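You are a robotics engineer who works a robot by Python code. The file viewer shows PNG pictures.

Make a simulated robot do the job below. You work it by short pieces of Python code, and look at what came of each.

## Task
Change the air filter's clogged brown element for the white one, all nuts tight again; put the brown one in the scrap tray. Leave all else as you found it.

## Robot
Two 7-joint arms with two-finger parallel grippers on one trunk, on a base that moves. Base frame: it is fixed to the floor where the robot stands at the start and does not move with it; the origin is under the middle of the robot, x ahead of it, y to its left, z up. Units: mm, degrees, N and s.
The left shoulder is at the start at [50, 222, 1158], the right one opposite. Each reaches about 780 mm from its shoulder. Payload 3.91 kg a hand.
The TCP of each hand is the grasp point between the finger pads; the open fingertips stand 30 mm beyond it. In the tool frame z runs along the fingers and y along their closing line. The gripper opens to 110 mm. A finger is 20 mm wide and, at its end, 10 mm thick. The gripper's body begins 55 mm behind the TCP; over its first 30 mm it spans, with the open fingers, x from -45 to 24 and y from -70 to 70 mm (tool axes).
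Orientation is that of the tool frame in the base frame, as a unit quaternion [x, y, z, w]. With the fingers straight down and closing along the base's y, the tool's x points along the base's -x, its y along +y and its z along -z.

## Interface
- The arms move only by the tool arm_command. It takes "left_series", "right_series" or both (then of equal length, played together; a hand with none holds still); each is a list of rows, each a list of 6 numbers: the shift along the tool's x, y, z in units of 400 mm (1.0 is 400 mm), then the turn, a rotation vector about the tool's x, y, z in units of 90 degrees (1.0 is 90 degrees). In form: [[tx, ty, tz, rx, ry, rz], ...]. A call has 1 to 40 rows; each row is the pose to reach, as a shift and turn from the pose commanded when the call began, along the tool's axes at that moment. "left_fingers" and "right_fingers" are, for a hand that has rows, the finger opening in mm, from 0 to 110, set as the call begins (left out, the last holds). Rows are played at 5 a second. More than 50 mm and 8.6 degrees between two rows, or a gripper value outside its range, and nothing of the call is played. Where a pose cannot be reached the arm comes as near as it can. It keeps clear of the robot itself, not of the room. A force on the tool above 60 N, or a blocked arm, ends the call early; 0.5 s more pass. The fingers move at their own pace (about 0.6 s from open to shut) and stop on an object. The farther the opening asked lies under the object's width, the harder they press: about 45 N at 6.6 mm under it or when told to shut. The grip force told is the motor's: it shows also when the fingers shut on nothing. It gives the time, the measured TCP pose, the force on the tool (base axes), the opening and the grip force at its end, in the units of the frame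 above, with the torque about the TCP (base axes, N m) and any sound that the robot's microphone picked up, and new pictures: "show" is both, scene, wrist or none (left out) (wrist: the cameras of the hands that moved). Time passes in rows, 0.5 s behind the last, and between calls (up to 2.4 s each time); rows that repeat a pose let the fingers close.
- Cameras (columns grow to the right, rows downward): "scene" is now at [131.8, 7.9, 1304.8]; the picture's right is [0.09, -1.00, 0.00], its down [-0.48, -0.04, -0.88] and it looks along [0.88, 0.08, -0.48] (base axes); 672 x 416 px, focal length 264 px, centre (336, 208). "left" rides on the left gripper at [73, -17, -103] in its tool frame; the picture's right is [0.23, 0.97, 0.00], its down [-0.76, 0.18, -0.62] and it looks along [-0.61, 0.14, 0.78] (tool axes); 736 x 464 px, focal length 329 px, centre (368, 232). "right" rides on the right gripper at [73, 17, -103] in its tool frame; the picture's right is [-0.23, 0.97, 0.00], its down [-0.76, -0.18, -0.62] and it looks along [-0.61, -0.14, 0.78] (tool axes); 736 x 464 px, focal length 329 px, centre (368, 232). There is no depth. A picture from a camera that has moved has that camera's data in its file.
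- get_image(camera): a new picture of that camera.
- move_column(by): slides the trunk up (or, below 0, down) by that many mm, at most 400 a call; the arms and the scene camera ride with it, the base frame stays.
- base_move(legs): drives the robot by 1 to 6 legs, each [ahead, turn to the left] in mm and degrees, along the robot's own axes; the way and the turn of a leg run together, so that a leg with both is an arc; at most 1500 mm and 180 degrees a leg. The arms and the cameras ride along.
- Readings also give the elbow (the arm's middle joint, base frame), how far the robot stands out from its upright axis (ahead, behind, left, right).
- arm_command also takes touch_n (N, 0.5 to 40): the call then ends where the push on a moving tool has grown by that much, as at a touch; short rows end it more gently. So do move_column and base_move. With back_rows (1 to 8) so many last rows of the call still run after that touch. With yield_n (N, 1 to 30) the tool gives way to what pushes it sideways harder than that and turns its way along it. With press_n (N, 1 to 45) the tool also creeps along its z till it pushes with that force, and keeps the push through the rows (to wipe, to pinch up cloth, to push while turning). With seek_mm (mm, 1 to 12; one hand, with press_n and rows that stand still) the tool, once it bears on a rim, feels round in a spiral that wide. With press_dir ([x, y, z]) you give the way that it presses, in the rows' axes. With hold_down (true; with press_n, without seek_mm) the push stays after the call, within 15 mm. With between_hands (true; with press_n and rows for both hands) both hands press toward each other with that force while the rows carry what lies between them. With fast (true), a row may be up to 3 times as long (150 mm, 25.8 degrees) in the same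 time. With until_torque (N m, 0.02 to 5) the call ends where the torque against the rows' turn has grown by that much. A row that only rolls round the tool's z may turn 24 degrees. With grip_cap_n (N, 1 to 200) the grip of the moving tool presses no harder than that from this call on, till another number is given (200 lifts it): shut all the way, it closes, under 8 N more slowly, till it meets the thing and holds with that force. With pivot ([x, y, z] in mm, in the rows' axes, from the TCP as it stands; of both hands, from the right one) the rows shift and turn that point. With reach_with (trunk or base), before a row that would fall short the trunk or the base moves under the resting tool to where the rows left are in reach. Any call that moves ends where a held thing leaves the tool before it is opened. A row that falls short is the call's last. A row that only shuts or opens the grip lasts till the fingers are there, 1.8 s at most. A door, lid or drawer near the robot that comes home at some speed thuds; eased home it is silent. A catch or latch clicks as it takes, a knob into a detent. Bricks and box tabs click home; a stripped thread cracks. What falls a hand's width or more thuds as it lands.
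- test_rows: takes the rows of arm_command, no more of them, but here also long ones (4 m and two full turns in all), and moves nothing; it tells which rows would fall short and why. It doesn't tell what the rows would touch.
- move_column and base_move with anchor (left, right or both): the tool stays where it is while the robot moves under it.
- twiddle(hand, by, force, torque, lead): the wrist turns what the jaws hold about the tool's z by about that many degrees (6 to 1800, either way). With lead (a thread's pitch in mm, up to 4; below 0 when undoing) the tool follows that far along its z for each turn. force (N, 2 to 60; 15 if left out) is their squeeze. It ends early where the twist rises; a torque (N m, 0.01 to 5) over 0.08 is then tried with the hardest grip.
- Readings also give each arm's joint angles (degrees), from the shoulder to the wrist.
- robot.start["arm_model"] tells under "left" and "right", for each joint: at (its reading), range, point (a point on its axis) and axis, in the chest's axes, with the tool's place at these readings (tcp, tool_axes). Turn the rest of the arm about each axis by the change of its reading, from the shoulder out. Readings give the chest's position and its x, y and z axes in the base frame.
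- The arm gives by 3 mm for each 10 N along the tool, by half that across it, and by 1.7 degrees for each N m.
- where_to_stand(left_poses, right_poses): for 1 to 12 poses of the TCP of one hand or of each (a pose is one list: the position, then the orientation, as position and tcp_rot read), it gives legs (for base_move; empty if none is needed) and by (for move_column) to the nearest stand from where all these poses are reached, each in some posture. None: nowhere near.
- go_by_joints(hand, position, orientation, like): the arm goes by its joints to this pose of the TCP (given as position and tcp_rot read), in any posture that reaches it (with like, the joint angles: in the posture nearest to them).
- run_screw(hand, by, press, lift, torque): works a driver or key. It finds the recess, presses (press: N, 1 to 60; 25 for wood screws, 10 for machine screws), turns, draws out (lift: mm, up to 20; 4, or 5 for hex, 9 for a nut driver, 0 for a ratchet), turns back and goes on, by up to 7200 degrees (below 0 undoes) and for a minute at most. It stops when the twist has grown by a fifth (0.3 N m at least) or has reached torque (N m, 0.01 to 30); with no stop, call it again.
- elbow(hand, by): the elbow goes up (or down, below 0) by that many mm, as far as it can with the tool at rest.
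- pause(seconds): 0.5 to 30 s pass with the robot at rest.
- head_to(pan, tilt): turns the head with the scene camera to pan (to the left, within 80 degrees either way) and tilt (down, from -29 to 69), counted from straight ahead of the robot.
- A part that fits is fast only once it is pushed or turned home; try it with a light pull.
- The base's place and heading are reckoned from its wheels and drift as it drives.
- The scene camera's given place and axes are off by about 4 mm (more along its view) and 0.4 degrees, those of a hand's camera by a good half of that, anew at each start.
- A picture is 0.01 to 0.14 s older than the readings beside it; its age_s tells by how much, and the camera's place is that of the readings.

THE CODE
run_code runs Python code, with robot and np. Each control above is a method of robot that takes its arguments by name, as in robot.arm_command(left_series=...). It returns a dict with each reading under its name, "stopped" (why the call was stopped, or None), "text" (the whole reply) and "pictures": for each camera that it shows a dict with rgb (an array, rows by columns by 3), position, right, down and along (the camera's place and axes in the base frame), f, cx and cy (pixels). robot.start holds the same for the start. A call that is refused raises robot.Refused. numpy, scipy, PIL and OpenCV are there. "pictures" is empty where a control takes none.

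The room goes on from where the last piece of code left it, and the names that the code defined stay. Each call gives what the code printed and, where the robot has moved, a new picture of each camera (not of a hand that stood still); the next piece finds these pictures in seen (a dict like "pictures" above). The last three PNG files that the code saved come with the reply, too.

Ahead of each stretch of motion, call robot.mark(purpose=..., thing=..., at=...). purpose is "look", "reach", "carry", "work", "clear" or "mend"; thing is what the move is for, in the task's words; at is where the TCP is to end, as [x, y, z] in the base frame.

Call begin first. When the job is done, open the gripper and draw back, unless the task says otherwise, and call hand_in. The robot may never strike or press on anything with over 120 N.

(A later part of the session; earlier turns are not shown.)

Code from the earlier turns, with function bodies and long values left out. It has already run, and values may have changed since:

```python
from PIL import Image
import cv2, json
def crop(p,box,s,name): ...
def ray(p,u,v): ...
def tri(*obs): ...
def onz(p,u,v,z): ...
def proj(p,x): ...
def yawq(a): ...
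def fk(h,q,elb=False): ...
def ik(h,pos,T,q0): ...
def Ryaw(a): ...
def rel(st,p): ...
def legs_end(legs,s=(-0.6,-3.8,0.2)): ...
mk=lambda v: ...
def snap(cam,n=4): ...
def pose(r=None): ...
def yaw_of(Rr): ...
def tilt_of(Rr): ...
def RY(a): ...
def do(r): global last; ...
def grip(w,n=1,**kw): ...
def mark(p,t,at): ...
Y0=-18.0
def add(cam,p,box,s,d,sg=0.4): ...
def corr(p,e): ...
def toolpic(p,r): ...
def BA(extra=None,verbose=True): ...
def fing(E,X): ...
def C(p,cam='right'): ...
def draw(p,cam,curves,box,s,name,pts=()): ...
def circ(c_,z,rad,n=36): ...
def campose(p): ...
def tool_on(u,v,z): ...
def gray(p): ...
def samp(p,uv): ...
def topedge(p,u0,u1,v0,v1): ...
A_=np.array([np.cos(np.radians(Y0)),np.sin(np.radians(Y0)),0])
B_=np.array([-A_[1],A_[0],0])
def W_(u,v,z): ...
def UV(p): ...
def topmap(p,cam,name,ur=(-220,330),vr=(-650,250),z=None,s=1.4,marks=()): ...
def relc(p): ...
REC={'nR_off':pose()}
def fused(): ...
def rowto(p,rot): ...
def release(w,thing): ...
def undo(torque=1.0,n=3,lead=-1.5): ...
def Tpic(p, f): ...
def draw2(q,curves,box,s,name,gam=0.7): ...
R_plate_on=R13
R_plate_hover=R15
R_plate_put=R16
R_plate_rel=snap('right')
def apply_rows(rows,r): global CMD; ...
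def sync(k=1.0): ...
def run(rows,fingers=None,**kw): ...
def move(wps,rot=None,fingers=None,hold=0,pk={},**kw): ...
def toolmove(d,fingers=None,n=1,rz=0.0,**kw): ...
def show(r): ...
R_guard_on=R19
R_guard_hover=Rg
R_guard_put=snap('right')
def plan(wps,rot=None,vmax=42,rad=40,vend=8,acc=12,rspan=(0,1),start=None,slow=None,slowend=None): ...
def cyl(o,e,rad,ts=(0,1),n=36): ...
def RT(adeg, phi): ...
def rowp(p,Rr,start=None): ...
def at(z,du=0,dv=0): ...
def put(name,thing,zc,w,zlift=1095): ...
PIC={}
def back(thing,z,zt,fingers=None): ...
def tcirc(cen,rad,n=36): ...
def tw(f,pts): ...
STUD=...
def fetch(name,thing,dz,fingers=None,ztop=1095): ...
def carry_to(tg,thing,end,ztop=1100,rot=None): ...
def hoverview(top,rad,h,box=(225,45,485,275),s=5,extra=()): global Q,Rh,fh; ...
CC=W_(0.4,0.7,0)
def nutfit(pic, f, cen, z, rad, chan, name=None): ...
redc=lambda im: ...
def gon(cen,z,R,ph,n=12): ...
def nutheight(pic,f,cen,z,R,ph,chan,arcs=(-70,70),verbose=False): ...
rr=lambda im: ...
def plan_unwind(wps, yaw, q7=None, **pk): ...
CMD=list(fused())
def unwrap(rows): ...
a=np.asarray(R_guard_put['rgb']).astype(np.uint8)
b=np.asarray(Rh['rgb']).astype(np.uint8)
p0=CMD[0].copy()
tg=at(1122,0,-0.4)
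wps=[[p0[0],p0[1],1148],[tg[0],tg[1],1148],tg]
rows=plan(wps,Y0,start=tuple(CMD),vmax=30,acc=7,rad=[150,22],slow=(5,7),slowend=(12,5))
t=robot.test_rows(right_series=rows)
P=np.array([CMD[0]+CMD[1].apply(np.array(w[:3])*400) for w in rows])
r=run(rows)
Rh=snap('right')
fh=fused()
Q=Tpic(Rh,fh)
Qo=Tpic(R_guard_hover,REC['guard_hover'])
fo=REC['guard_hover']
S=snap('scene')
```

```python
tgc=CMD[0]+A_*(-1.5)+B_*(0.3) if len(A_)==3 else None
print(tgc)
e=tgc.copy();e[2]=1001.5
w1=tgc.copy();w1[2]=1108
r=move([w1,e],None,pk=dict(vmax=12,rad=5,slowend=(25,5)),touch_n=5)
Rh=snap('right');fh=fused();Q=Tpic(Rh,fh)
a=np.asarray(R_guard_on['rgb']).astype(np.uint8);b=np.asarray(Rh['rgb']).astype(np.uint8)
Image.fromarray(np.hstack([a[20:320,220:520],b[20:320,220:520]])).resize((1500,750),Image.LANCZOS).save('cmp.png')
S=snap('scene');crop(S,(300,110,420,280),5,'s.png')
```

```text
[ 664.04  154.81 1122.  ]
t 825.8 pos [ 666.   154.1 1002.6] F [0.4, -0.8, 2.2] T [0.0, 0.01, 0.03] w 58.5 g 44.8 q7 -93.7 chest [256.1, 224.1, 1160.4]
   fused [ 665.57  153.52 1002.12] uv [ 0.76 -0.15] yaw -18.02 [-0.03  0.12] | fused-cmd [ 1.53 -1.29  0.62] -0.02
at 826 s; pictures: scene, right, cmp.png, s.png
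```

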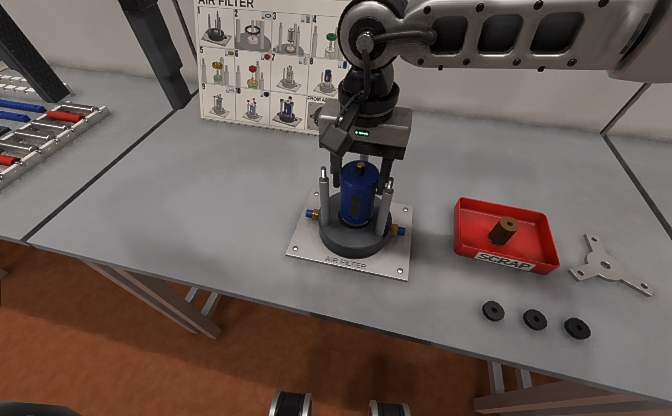

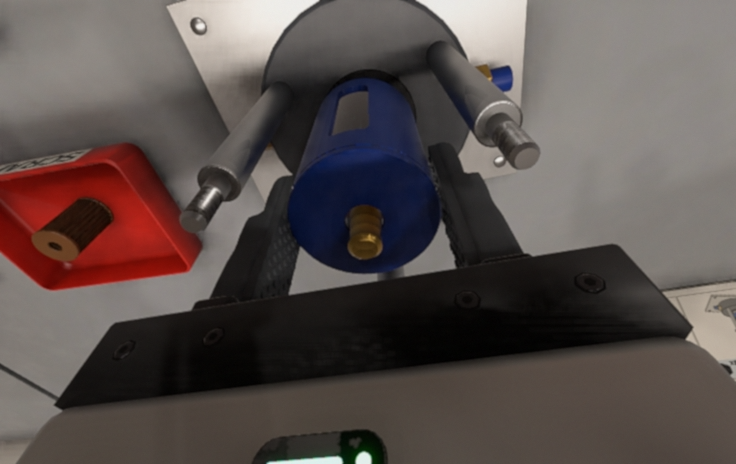

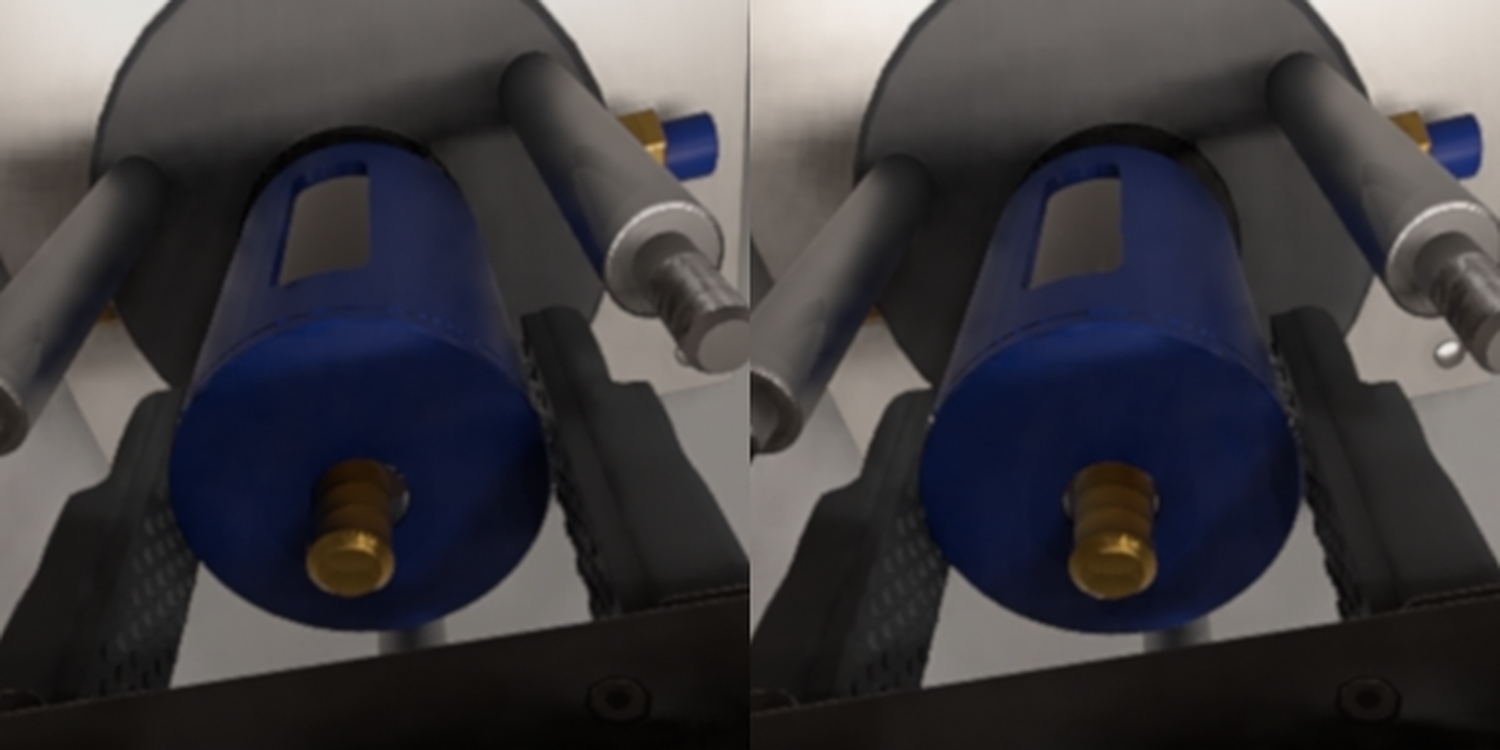

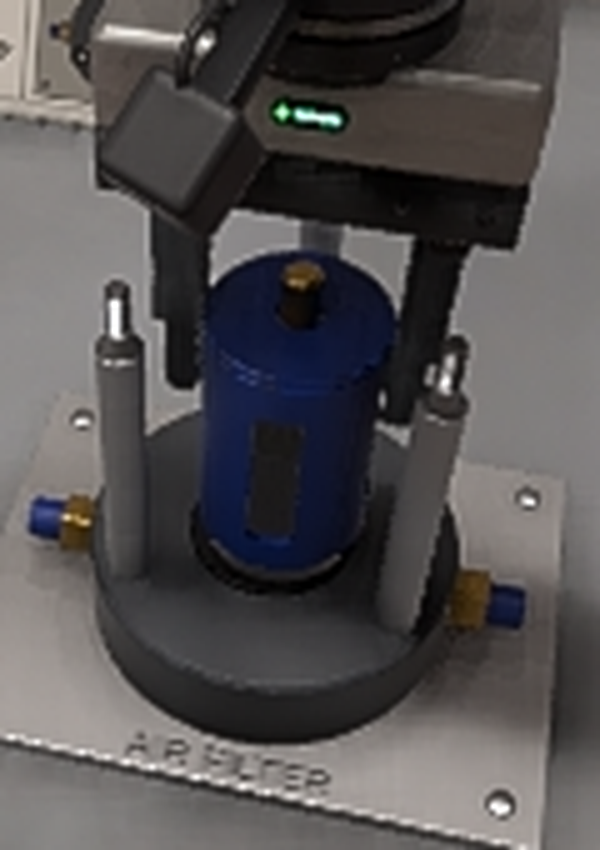

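```python
r=release(74,'blue guard')
r=fetch('plate','clamp plate',24,fingers=None)
assert not r['stopped']
Rh=snap('right');fh=fused();Q=Tpic(Rh,fh)
Image.fromarray(np.asarray(Rh['rgb']).astype(np.uint8)).crop((168,20,568,320)).resize((1200,900),Image.LANCZOS).save('r.png')
Image.fromarray(np.asarray(R_plate_rel['rgb']).astype(np.uint8)).crop((168,20,568,320)).resize((1200,900),Image.LANCZOS).save('ro.png')
S=snap('scene');crop(S,(290,120,430,290),5,'s.png')
```

```text
t 826.3 pos [665.5 153.3 999.9] F [0.0, 0.1, 0.4] T [0.03, 0.01, -0.03] w 74.5 g 0.1 q7 -93.7 chest [256.3, 224.2, 1160.3]
   > right_mean force: [0.0, -0.18, 1.02]
t 830.6 pos [ 559.9 -280.8  908.5] F [0.1, -0.2, -0.7] T [0.0, 0.01, -0.03] w 74.5 g 0.1 q7 -154.1 chest [257.2, 224.1, 1159.6]
   fused [ 559.68 -281.28  908.73] uv [  34.41 -446.39] yaw -18.04 [-0.04  0.08] | fused-cmd [ 0.94 -0.52  0.97] -0.04
at 831 s; pictures: scene, right, r.png, ro.png, s.png
```

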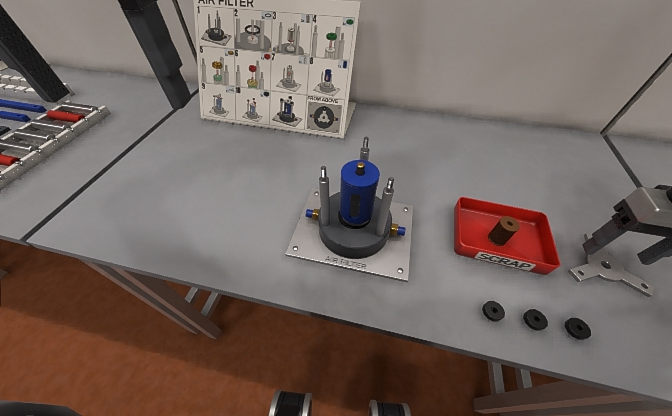

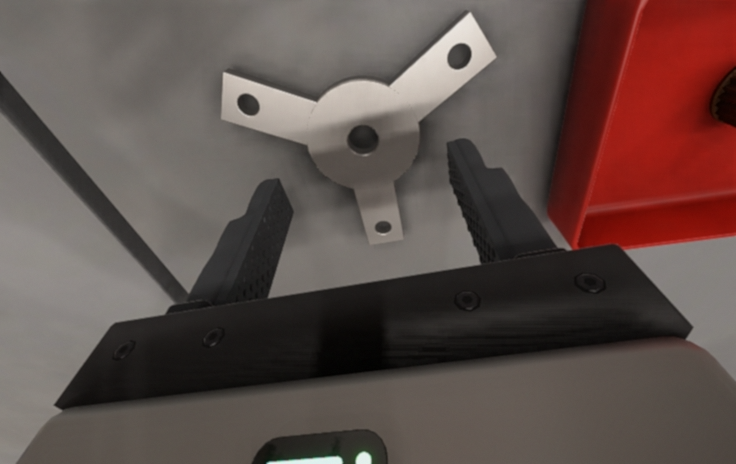

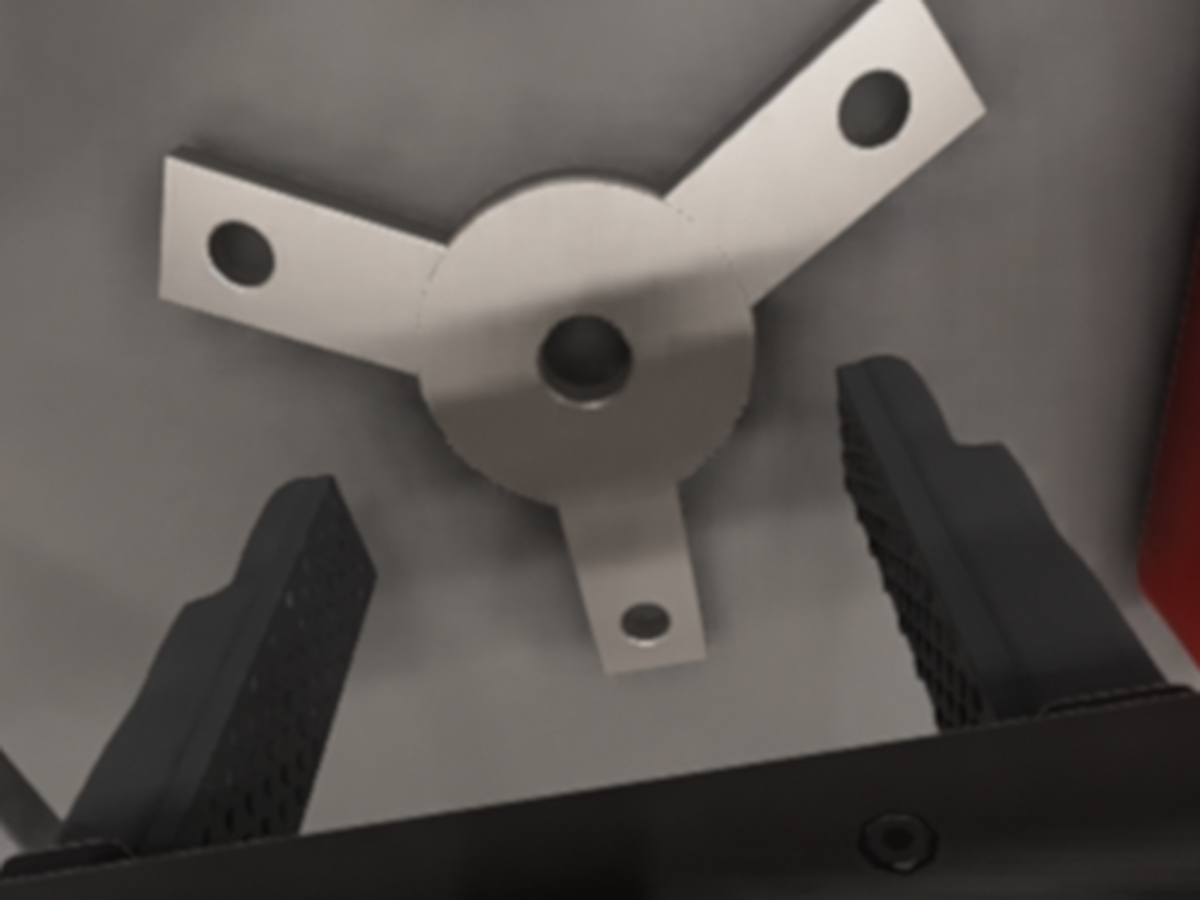

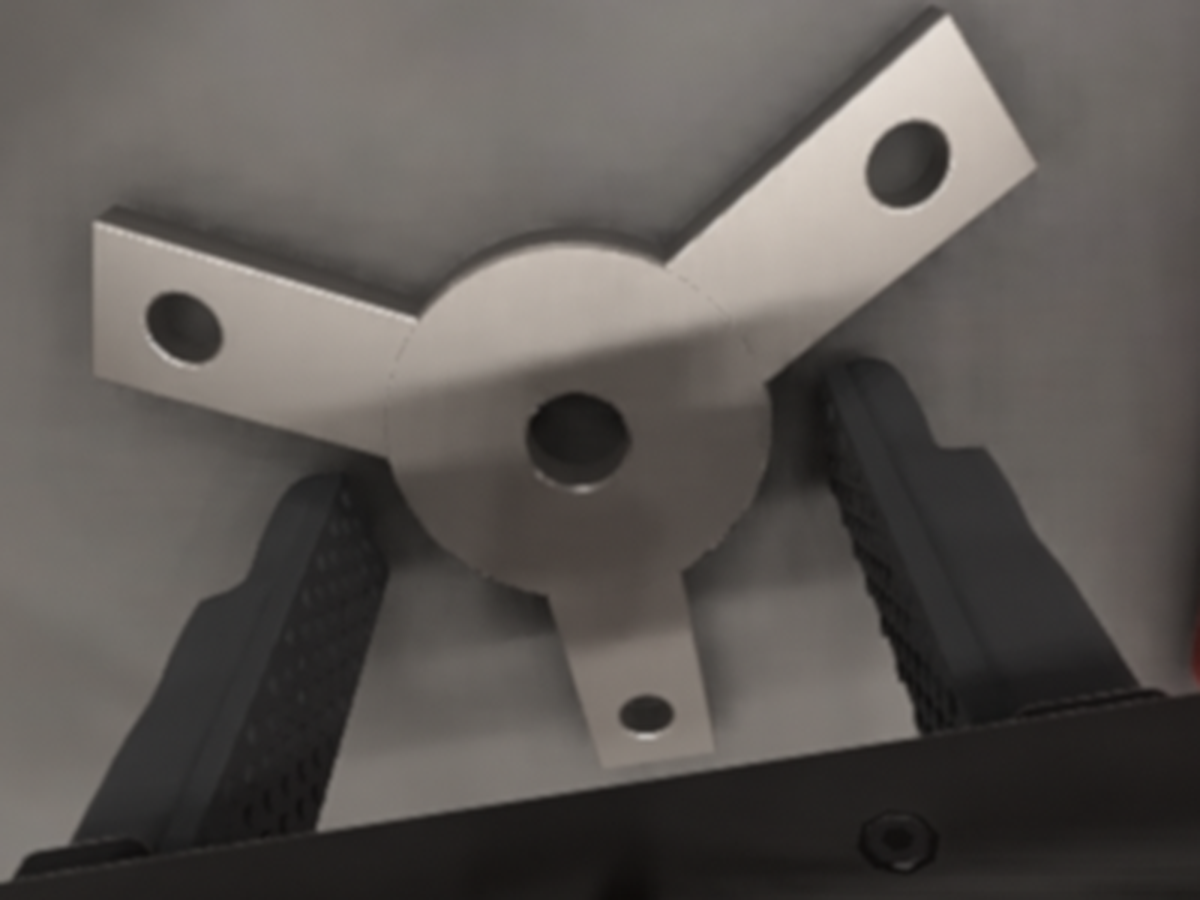

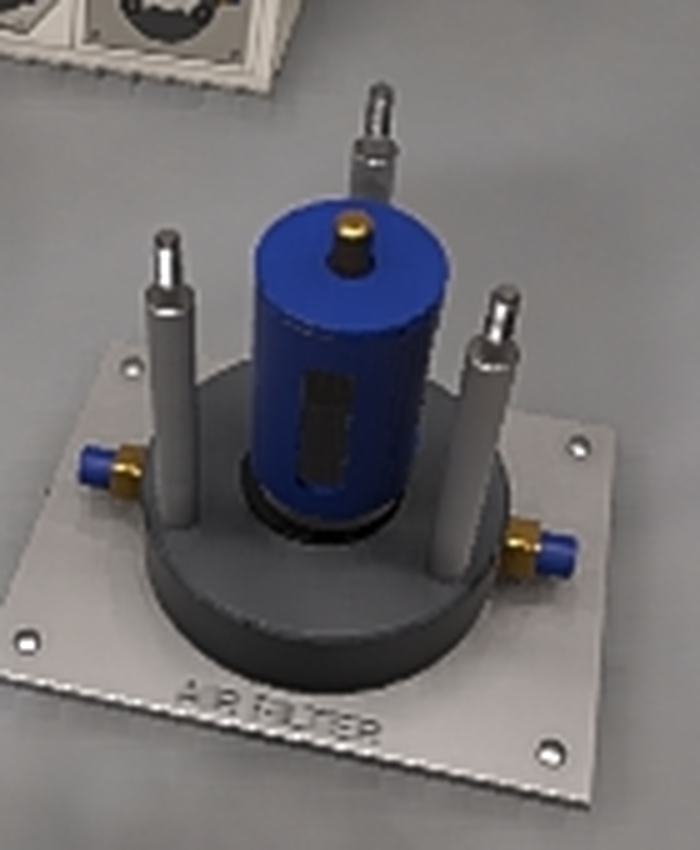

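```python
def holes(Q,seeds,z,win=16):
    im=np.asarray(Q['rgb']).astype(float).mean(2);out=[]
    for (u,v) in seeds:
        u=int(round(u));v=int(round(v))
        sub=cv2.resize(im[v-win:v+win+1,u-win:u+win+1],None,fx=8,fy=8,interpolation=cv2.INTER_CUBIC)
        cc=sub.shape[0]//2;yy,xx=np.mgrid[:sub.shape[0],:sub.shape[1]];rr=np.hypot(yy-cc,xx-cc)
        inner=np.median(sub[rr<24]);outer=np.median(sub[(rr>win*8-20)&(rr<win*8)])
        m=((sub<(inner+outer)/2) if inner<outer else (sub>(inner+outer)/2)).astype(np.uint8)
        n,lab=cv2.connectedComponents(m);mm=(lab==lab[cc,cc]).astype(np.uint8)
        cnt=max(cv2.findContours(mm,cv2.RETR_EXTERNAL,cv2.CHAIN_APPROX_NONE)[0],key=len)[:,0,:]
        pts=np.array([onz(Q,u-win+(x+0.5)/8,v-win+(y+0.5)/8,z) for x,y in cnt[::4]])[:,:2]
        A=np.c_[2*pts,np.ones(len(pts))];s=np.linalg.lstsq(A,(pts**2).sum(1),rcond=None)[0]
        out.append([s[0],s[1],2*np.sqrt(s[2]+s[0]**2+s[1]**2)])
    return np.array(out)
Qo=Tpic(R_plate_rel,REC['plate_rel'])
so=[(168+184/3,20+327/3),(168+908/3,20+163/3),(168+647/3,20+714/3)]
sn=[(168+241/3,20+253/3),(168+874/3,20+108/3),(168+646/3,20+621/3)]
ho=np.vstack([holes(Qo,so[:2],858.8,20),holes(Qo,so[2:],858.8,13)]);hn=np.vstack([holes(Q,sn[:2],858.8,18),holes(Q,sn[2:],858.8,12)])
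print(ho,hn,hn-ho,sep='\n')
def cyaw(h):
    c=h[:,:2].mean(0);a=np.degrees(np.arctan2(h[:,1]-c[1],h[:,0]-c[0]));return c,np.mean((a+18+60)%120-60)-18,np.linalg.norm(h[:,:2]-c,axis=1)
print(cyaw(ho),cyaw(hn),cyaw(np.array([STUD[k] for k in STUD])))
print(REC['plate_rel'][0],yaw_of(REC['plate_rel'][1]),fh[0],yaw_of(fh[1]))
a=np.asarray(R_plate_on['rgb']).astype(np.uint8);b=np.asarray(R_plate_hover['rgb']).astype(np.uint8);c_=np.asarray(R_plate_put['rgb']).astype(np.uint8)
Image.fromarray(np.vstack([a[10:290,180:540],b[10:290,180:540],c_[10:290,180:540]])).resize((720,1680),Image.LANCZOS).save('cmp.png')
```

```text
[[ 508.51 -313.66    9.63]
 [ 539.57 -223.78    9.9 ]
 [ 601.87 -295.63    9.11]]
[[ 508.53 -312.52    9.71]
 [ 539.73 -222.6     9.93]
 [ 601.98 -294.58    9.09]]
[[ 0.02  1.14  0.08]
 [ 0.16  1.18  0.03]
 [ 0.11  1.05 -0.02]]
(array([ 549.99, -277.69]), np.float64(-19.066020023758693), array([54.9, 54.9, 54.9])) (array([ 550.08, -276.57]), np.float64(-19.135783297682195), array([54.94, 54.95, 54.93])) (array([665.47, 154.35]), np.float64(-18.150000000000006), array([55., 55., 55.]))
[ 558.74 -280.75  883.76] -18.227228290280266 [ 559.68 -281.28  908.73] -18.036863205616566
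at 831 s; pictures: cmp.png
```

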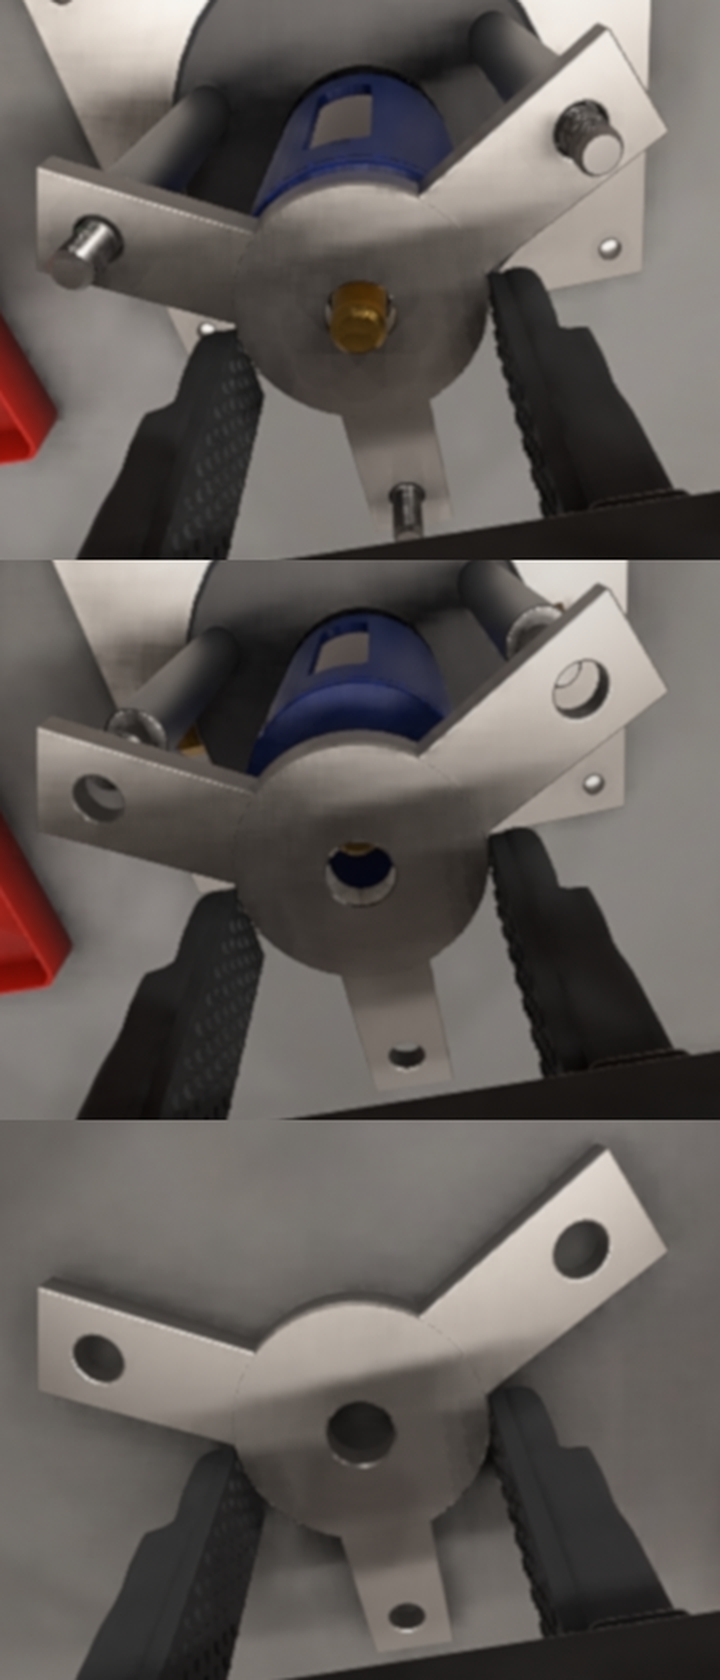

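```python
pc=cyaw(hn)[0]
tgt=np.r_[pc,883.0]+8.5*A_-0.2*B_
d=tgt-fh[0];print(d)
mark('reach','clamp plate',tgt)
e=CMD[0]+d
r=move([[e[0],e[1],e[2]+16],e],None,pk=dict(vmax=10,rad=4,slowend=(6,4)),touch_n=5)
Rh=snap('right');fh=fused();Q=Tpic(Rh,fh)
hg=np.vstack([holes(Q,so[:2],858.8,20),holes(Q,so[2:],858.8,13)]);print(cyaw(hg),fh[1].inv().apply(np.r_[cyaw(hg)[0],858.8]-fh[0]))
Image.fromarray(np.asarray(Rh['rgb']).astype(np.uint8)).crop((168,20,568,320)).resize((1200,900),Image.LANCZOS).save('r.png')
```

```text
[ -1.58   1.9  -25.73]
t 832.0 pos [ 558.2 -279.7  881.4] F [-0.6, 0.2, 0.0] T [0.0, 0.0, 0.01] w 74.5 g 0.2 q7 -153.6 chest [257.2, 224.1, 1159.6]
   fused [ 558.05 -279.84  880.74] uv [  32.41 -445.53] yaw -18.04 [-0.03  0.15] | fused-cmd [ 0.89 -0.99 -1.29] -0.04
(array([ 549.48, -277.1 ]), np.float64(-19.131654453449), array([54.57, 54.57, 54.57])) [ 8.97 -0.1  21.95]
at 832 s; pictures: scene, right, r.png
```

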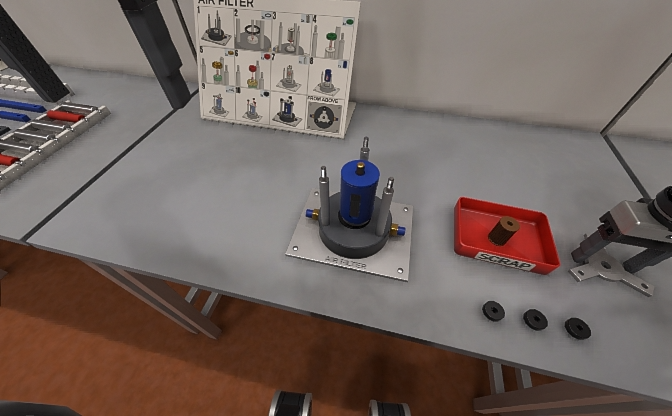

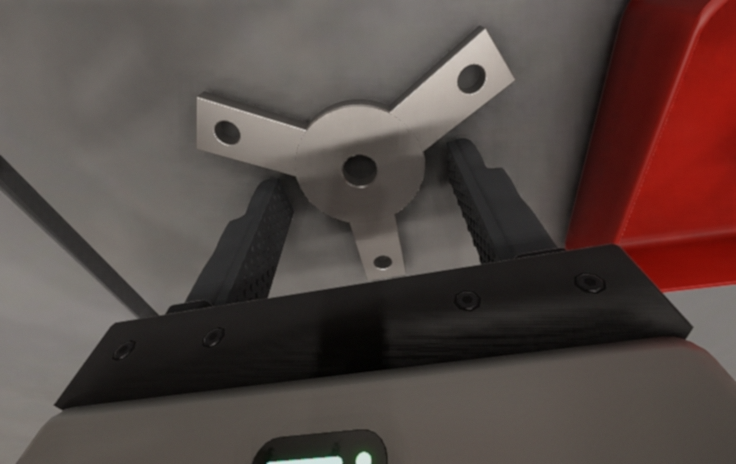

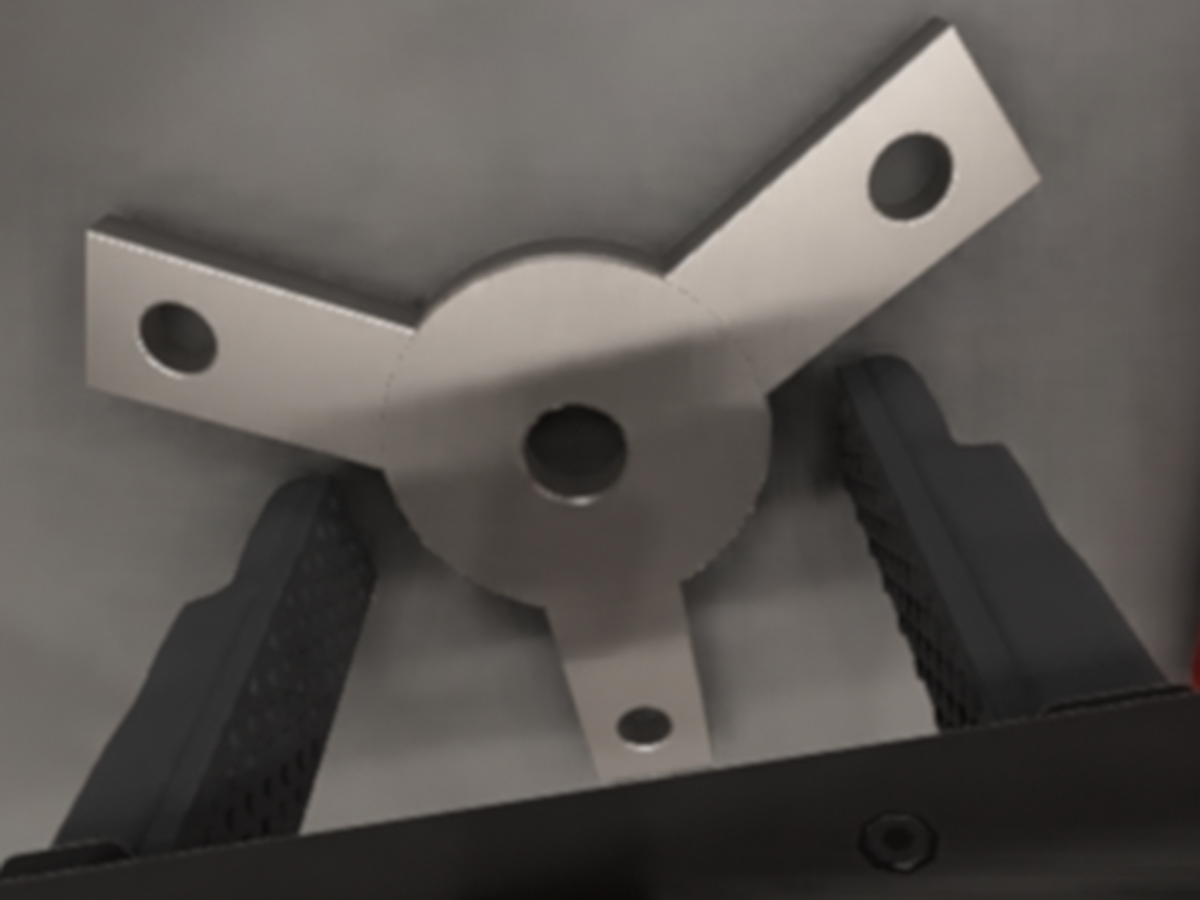

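```python
r=toolmove([0.4,0,-0.8],fingers=35,n=4)
Rh=snap('right');fh=fused();Q=Tpic(Rh,fh)
def plate_in_tool(Q,fh,seeds):
    for z in [fh[0][2]-24]:
        h=np.vstack([holes(Q,seeds[:2],z,20),holes(Q,seeds[2:],z,13)])
        k=55/np.mean(cyaw(h)[2]);z2=Q['position'][2]-(Q['position'][2]-z)*k
        h=np.vstack([holes(Q,seeds[:2],z2,20),holes(Q,seeds[2:],z2,13)])
    return np.array([fh[1].inv().apply(np.r_[x[:2],z2]-fh[0]) for x in h]),h
sg=[(168+178/3,20+338/3),(168+910/3,20+175/3),(168+644/3,20+726/3)]
HT,h=plate_in_tool(Q,fh,sg);print(HT,HT.mean(0),h,cyaw(h))
HTo,_=plate_in_tool(Tpic(R_plate_put,REC['plate_put']),REC['plate_put'],so);print(HTo,HTo.mean(0))
Image.fromarray(np.asarray(Rh['rgb']).astype(np.uint8)).crop((168,20,568,320)).resize((1200,900),Image.LANCZOS).save('r.png')
```

```text
t 833.1 pos [ 559.6 -279.5  881.6] F [0.2, 0.7, -0.1] T [0.03, 0.02, 0.02] w 55.0 g 44.7 q7 -153.6 chest [257.2, 224.1, 1159.6]
   fused [ 558.65 -279.32  881.46] uv [  32.82 -444.85] yaw -18.03 [-0.06  0.14] | fused-cmd [ 1.86 -0.59 -1.36] -0.03
[[ 36.91 -47.    22.8 ]
 [ 35.09  48.28  22.98]
 [-46.45  -0.93  22.74]] [ 8.51  0.12 22.84] [[ 508.97 -312.54    9.59]
 [ 540.21 -222.49    9.93]
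 [ 602.5  -294.54    9.16]] (array([ 550.56, -276.52]), np.float64(-19.1283969858638), array([55.01, 55.01, 54.98]))
[[ 37.3  -47.12  25.3 ]
 [ 35.91  48.14  25.33]
 [-45.88  -0.7   25.11]] [ 9.11  0.11 25.25]
at 833 s; pictures: scene, right, r.png
```

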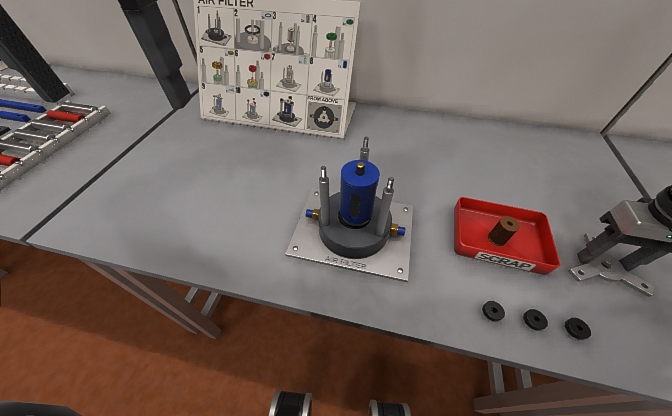

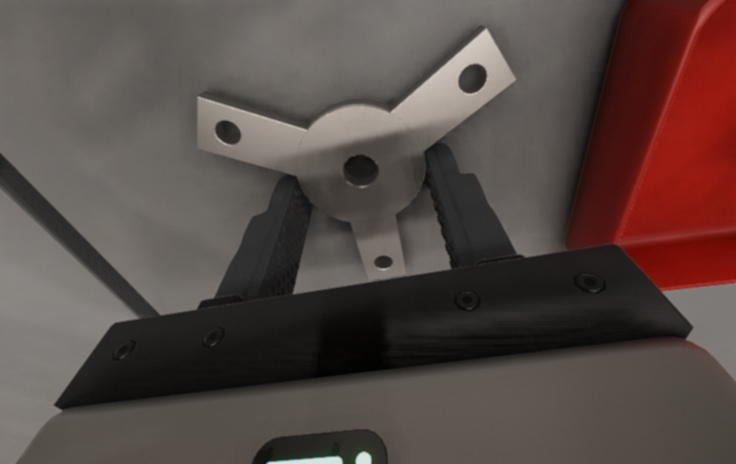

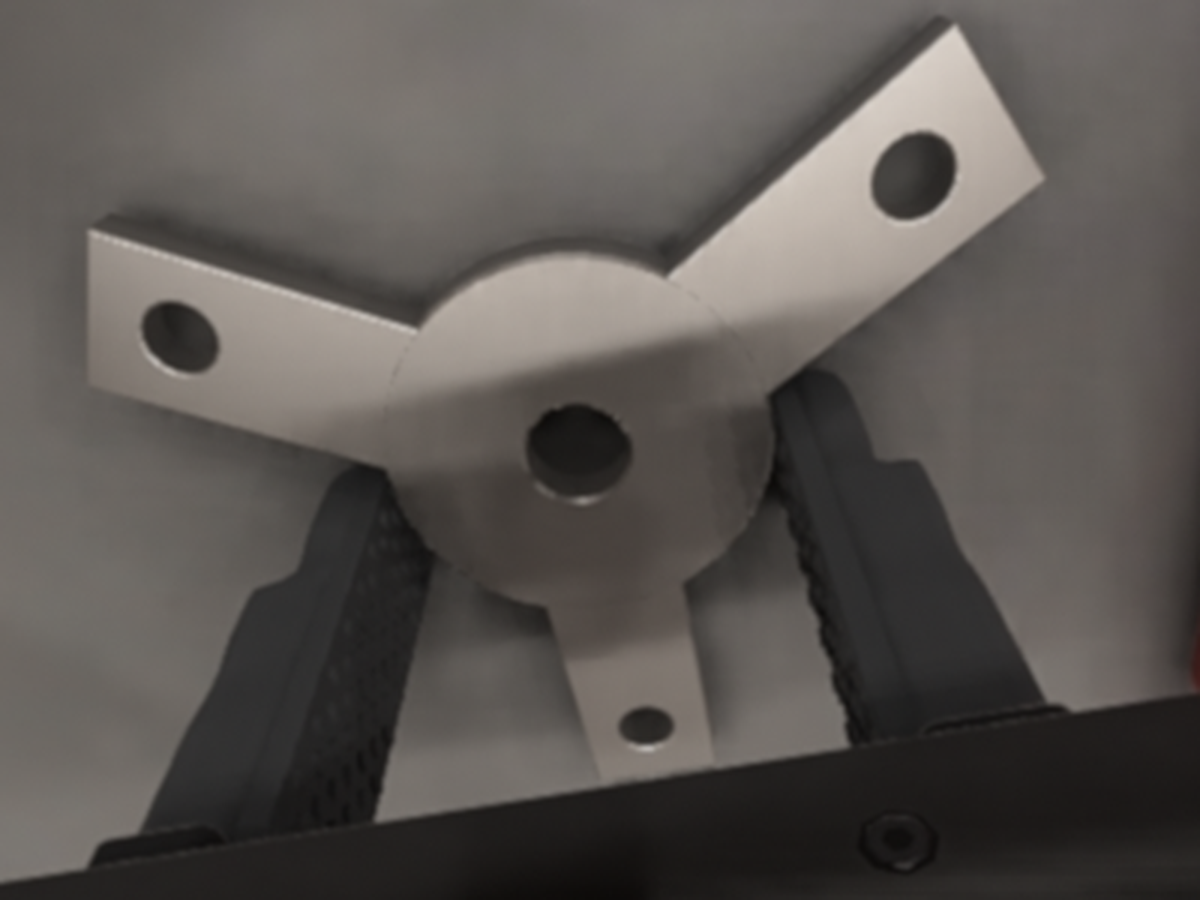

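```python
YP=-17.2
Rp=RY(YP);cen=HT.mean(0)
def tcp_for(zt,Rp=Rp,c=None):
    c=np.array([665.47,154.35,0]) if c is None else c
    p=c-Rp.apply([cen[0],cen[1],0]);p[2]=zt;return p
tg=tcp_for(1084)-np.array([1.4,-1.1,0])
p0=CMD[0].copy();mark('carry','clamp plate',tcp_for(1035.5))
wps=[[p0[0],p0[1],1108],[tg[0],tg[1],1108],tg]
rows=plan(wps,YP,start=tuple(CMD),vmax=32,acc=7,rad=[150,20],slow=(5,7),slowend=(10,5));print(len(rows))
r=run(rows);assert not r['stopped']
Rh=snap('right');fh=fused();Q=Tpic(Rh,fh)
HT2,h=plate_in_tool(Q,fh,sg);print(HT2,HT2.mean(0))
draw2(Q,[circ(v,1028.7,3.3,14) for v in STUD.values()]+[circ(CC,1020,5,16)],(188,10,548,290),4,'r.png',gam=0.9)
```

```text
26
t 838.6 pos [ 672.8  153.4 1085. ] F [0.8, 0.7, -1.5] T [0.03, -0.02, 0.0] w 55.0 g 45.2 q7 -98.0 chest [257.3, 224.1, 1159.5]
   fused [ 671.85  153.21 1084.7 ] uv [6.82 1.49] yaw -17.03 [-0.24 -0.02] | fused-cmd [-0.32  0.39  0.7 ] 0.17
[[ 40.6  -44.94  22.34]
 [ 35.24  48.1   22.18]
 [-46.33  -0.88  21.93]] [ 9.84  0.76 22.15]
at 839 s; pictures: scene, right, r.png
```

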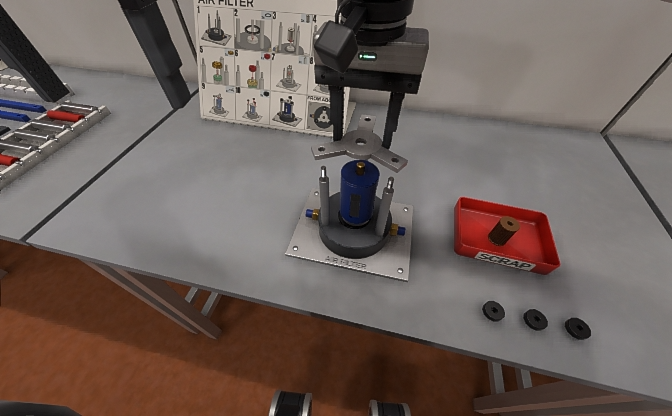

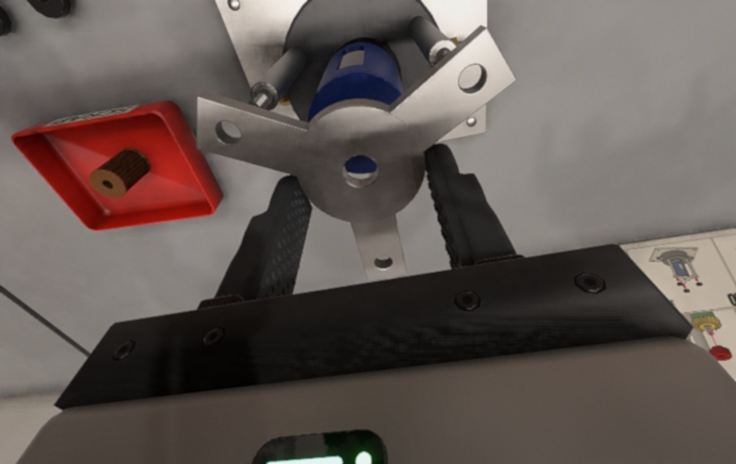

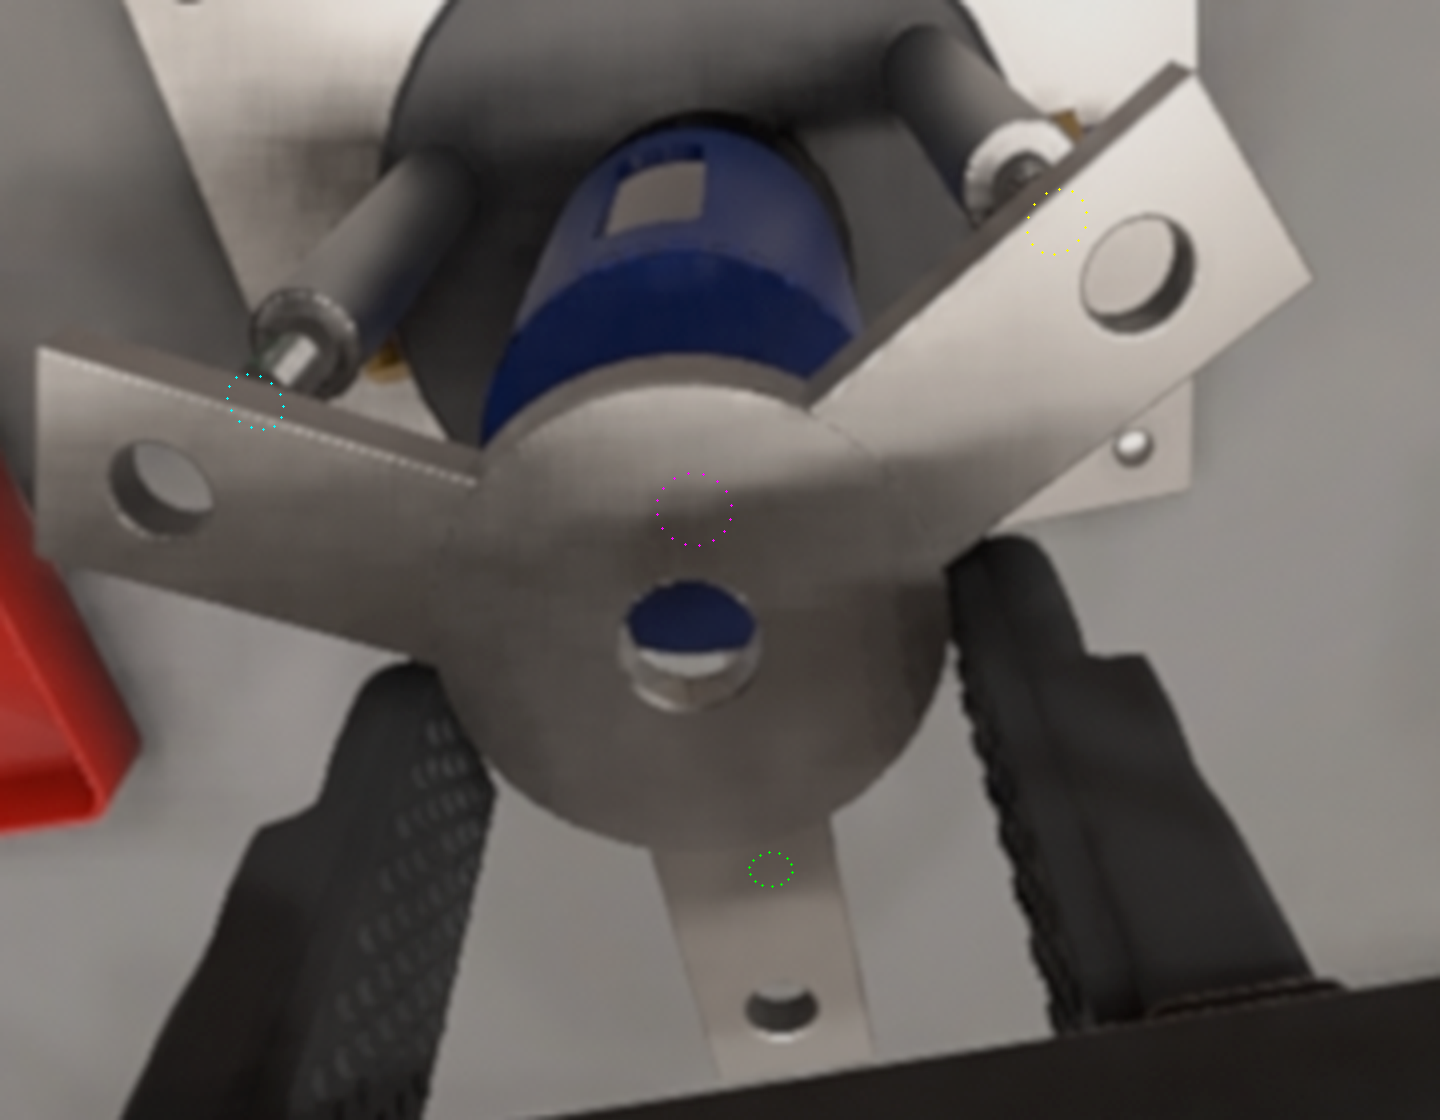

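```python
def ov(Q,f,H,box,s,name,zs=1003):
    Hw=[f[0]+f[1].apply(x) for x in H]
    cur=[np.vstack([circ(v,zs,7,28) for v in STUD.values()]),np.vstack([circ(v,1028.7,3.3,14) for v in STUD.values()]),np.vstack([circ(x,x[2],4.8,24) for x in Hw]),np.vstack([circ(v,905,7,28) for v in STUD.values()])]
    draw2(Q,cur,box,s,name,gam=0.9)
    return Hw
Hw=ov(Q,fh,HT,(205,10,505,150),5,'r.png');print(np.array(Hw),[STUD[k] for k in STUD],list(STUD))
fo=REC['plate_hover'];Hw2=ov(Tpic(R_plate_hover,fo),fo,HTo,(205,10,505,150),5,'ro.png');print(np.array(Hw2))
fo=REC['plate_on'];Hw3=ov(Tpic(R_plate_on,fo),fo,HTo,(205,10,505,150),5,'ro2.png');print(np.array(Hw3))
```

```text
[[ 622.7   119.07 1062.12]
 [ 652.35  209.64 1061.79]
 [ 715.9   138.7  1061.78]] [array([ 717.73,  137.21, 1028.7 ]), array([ 654.17,  208.17, 1028.7 ]), array([ 624.5 ,  117.65, 1028.7 ])] ['sB', 'sL', 'sR']
[[ 626.02  118.66 1037.36]
 [ 656.32  208.98 1037.36]
 [ 719.37  137.57 1037.83]]
[[ 623.96  119.37 1012.38]
 [ 654.35  209.67 1012.39]
 [ 717.33  138.19 1012.7 ]]
at 839 s; pictures: r.png, ro.png, ro2.png
```

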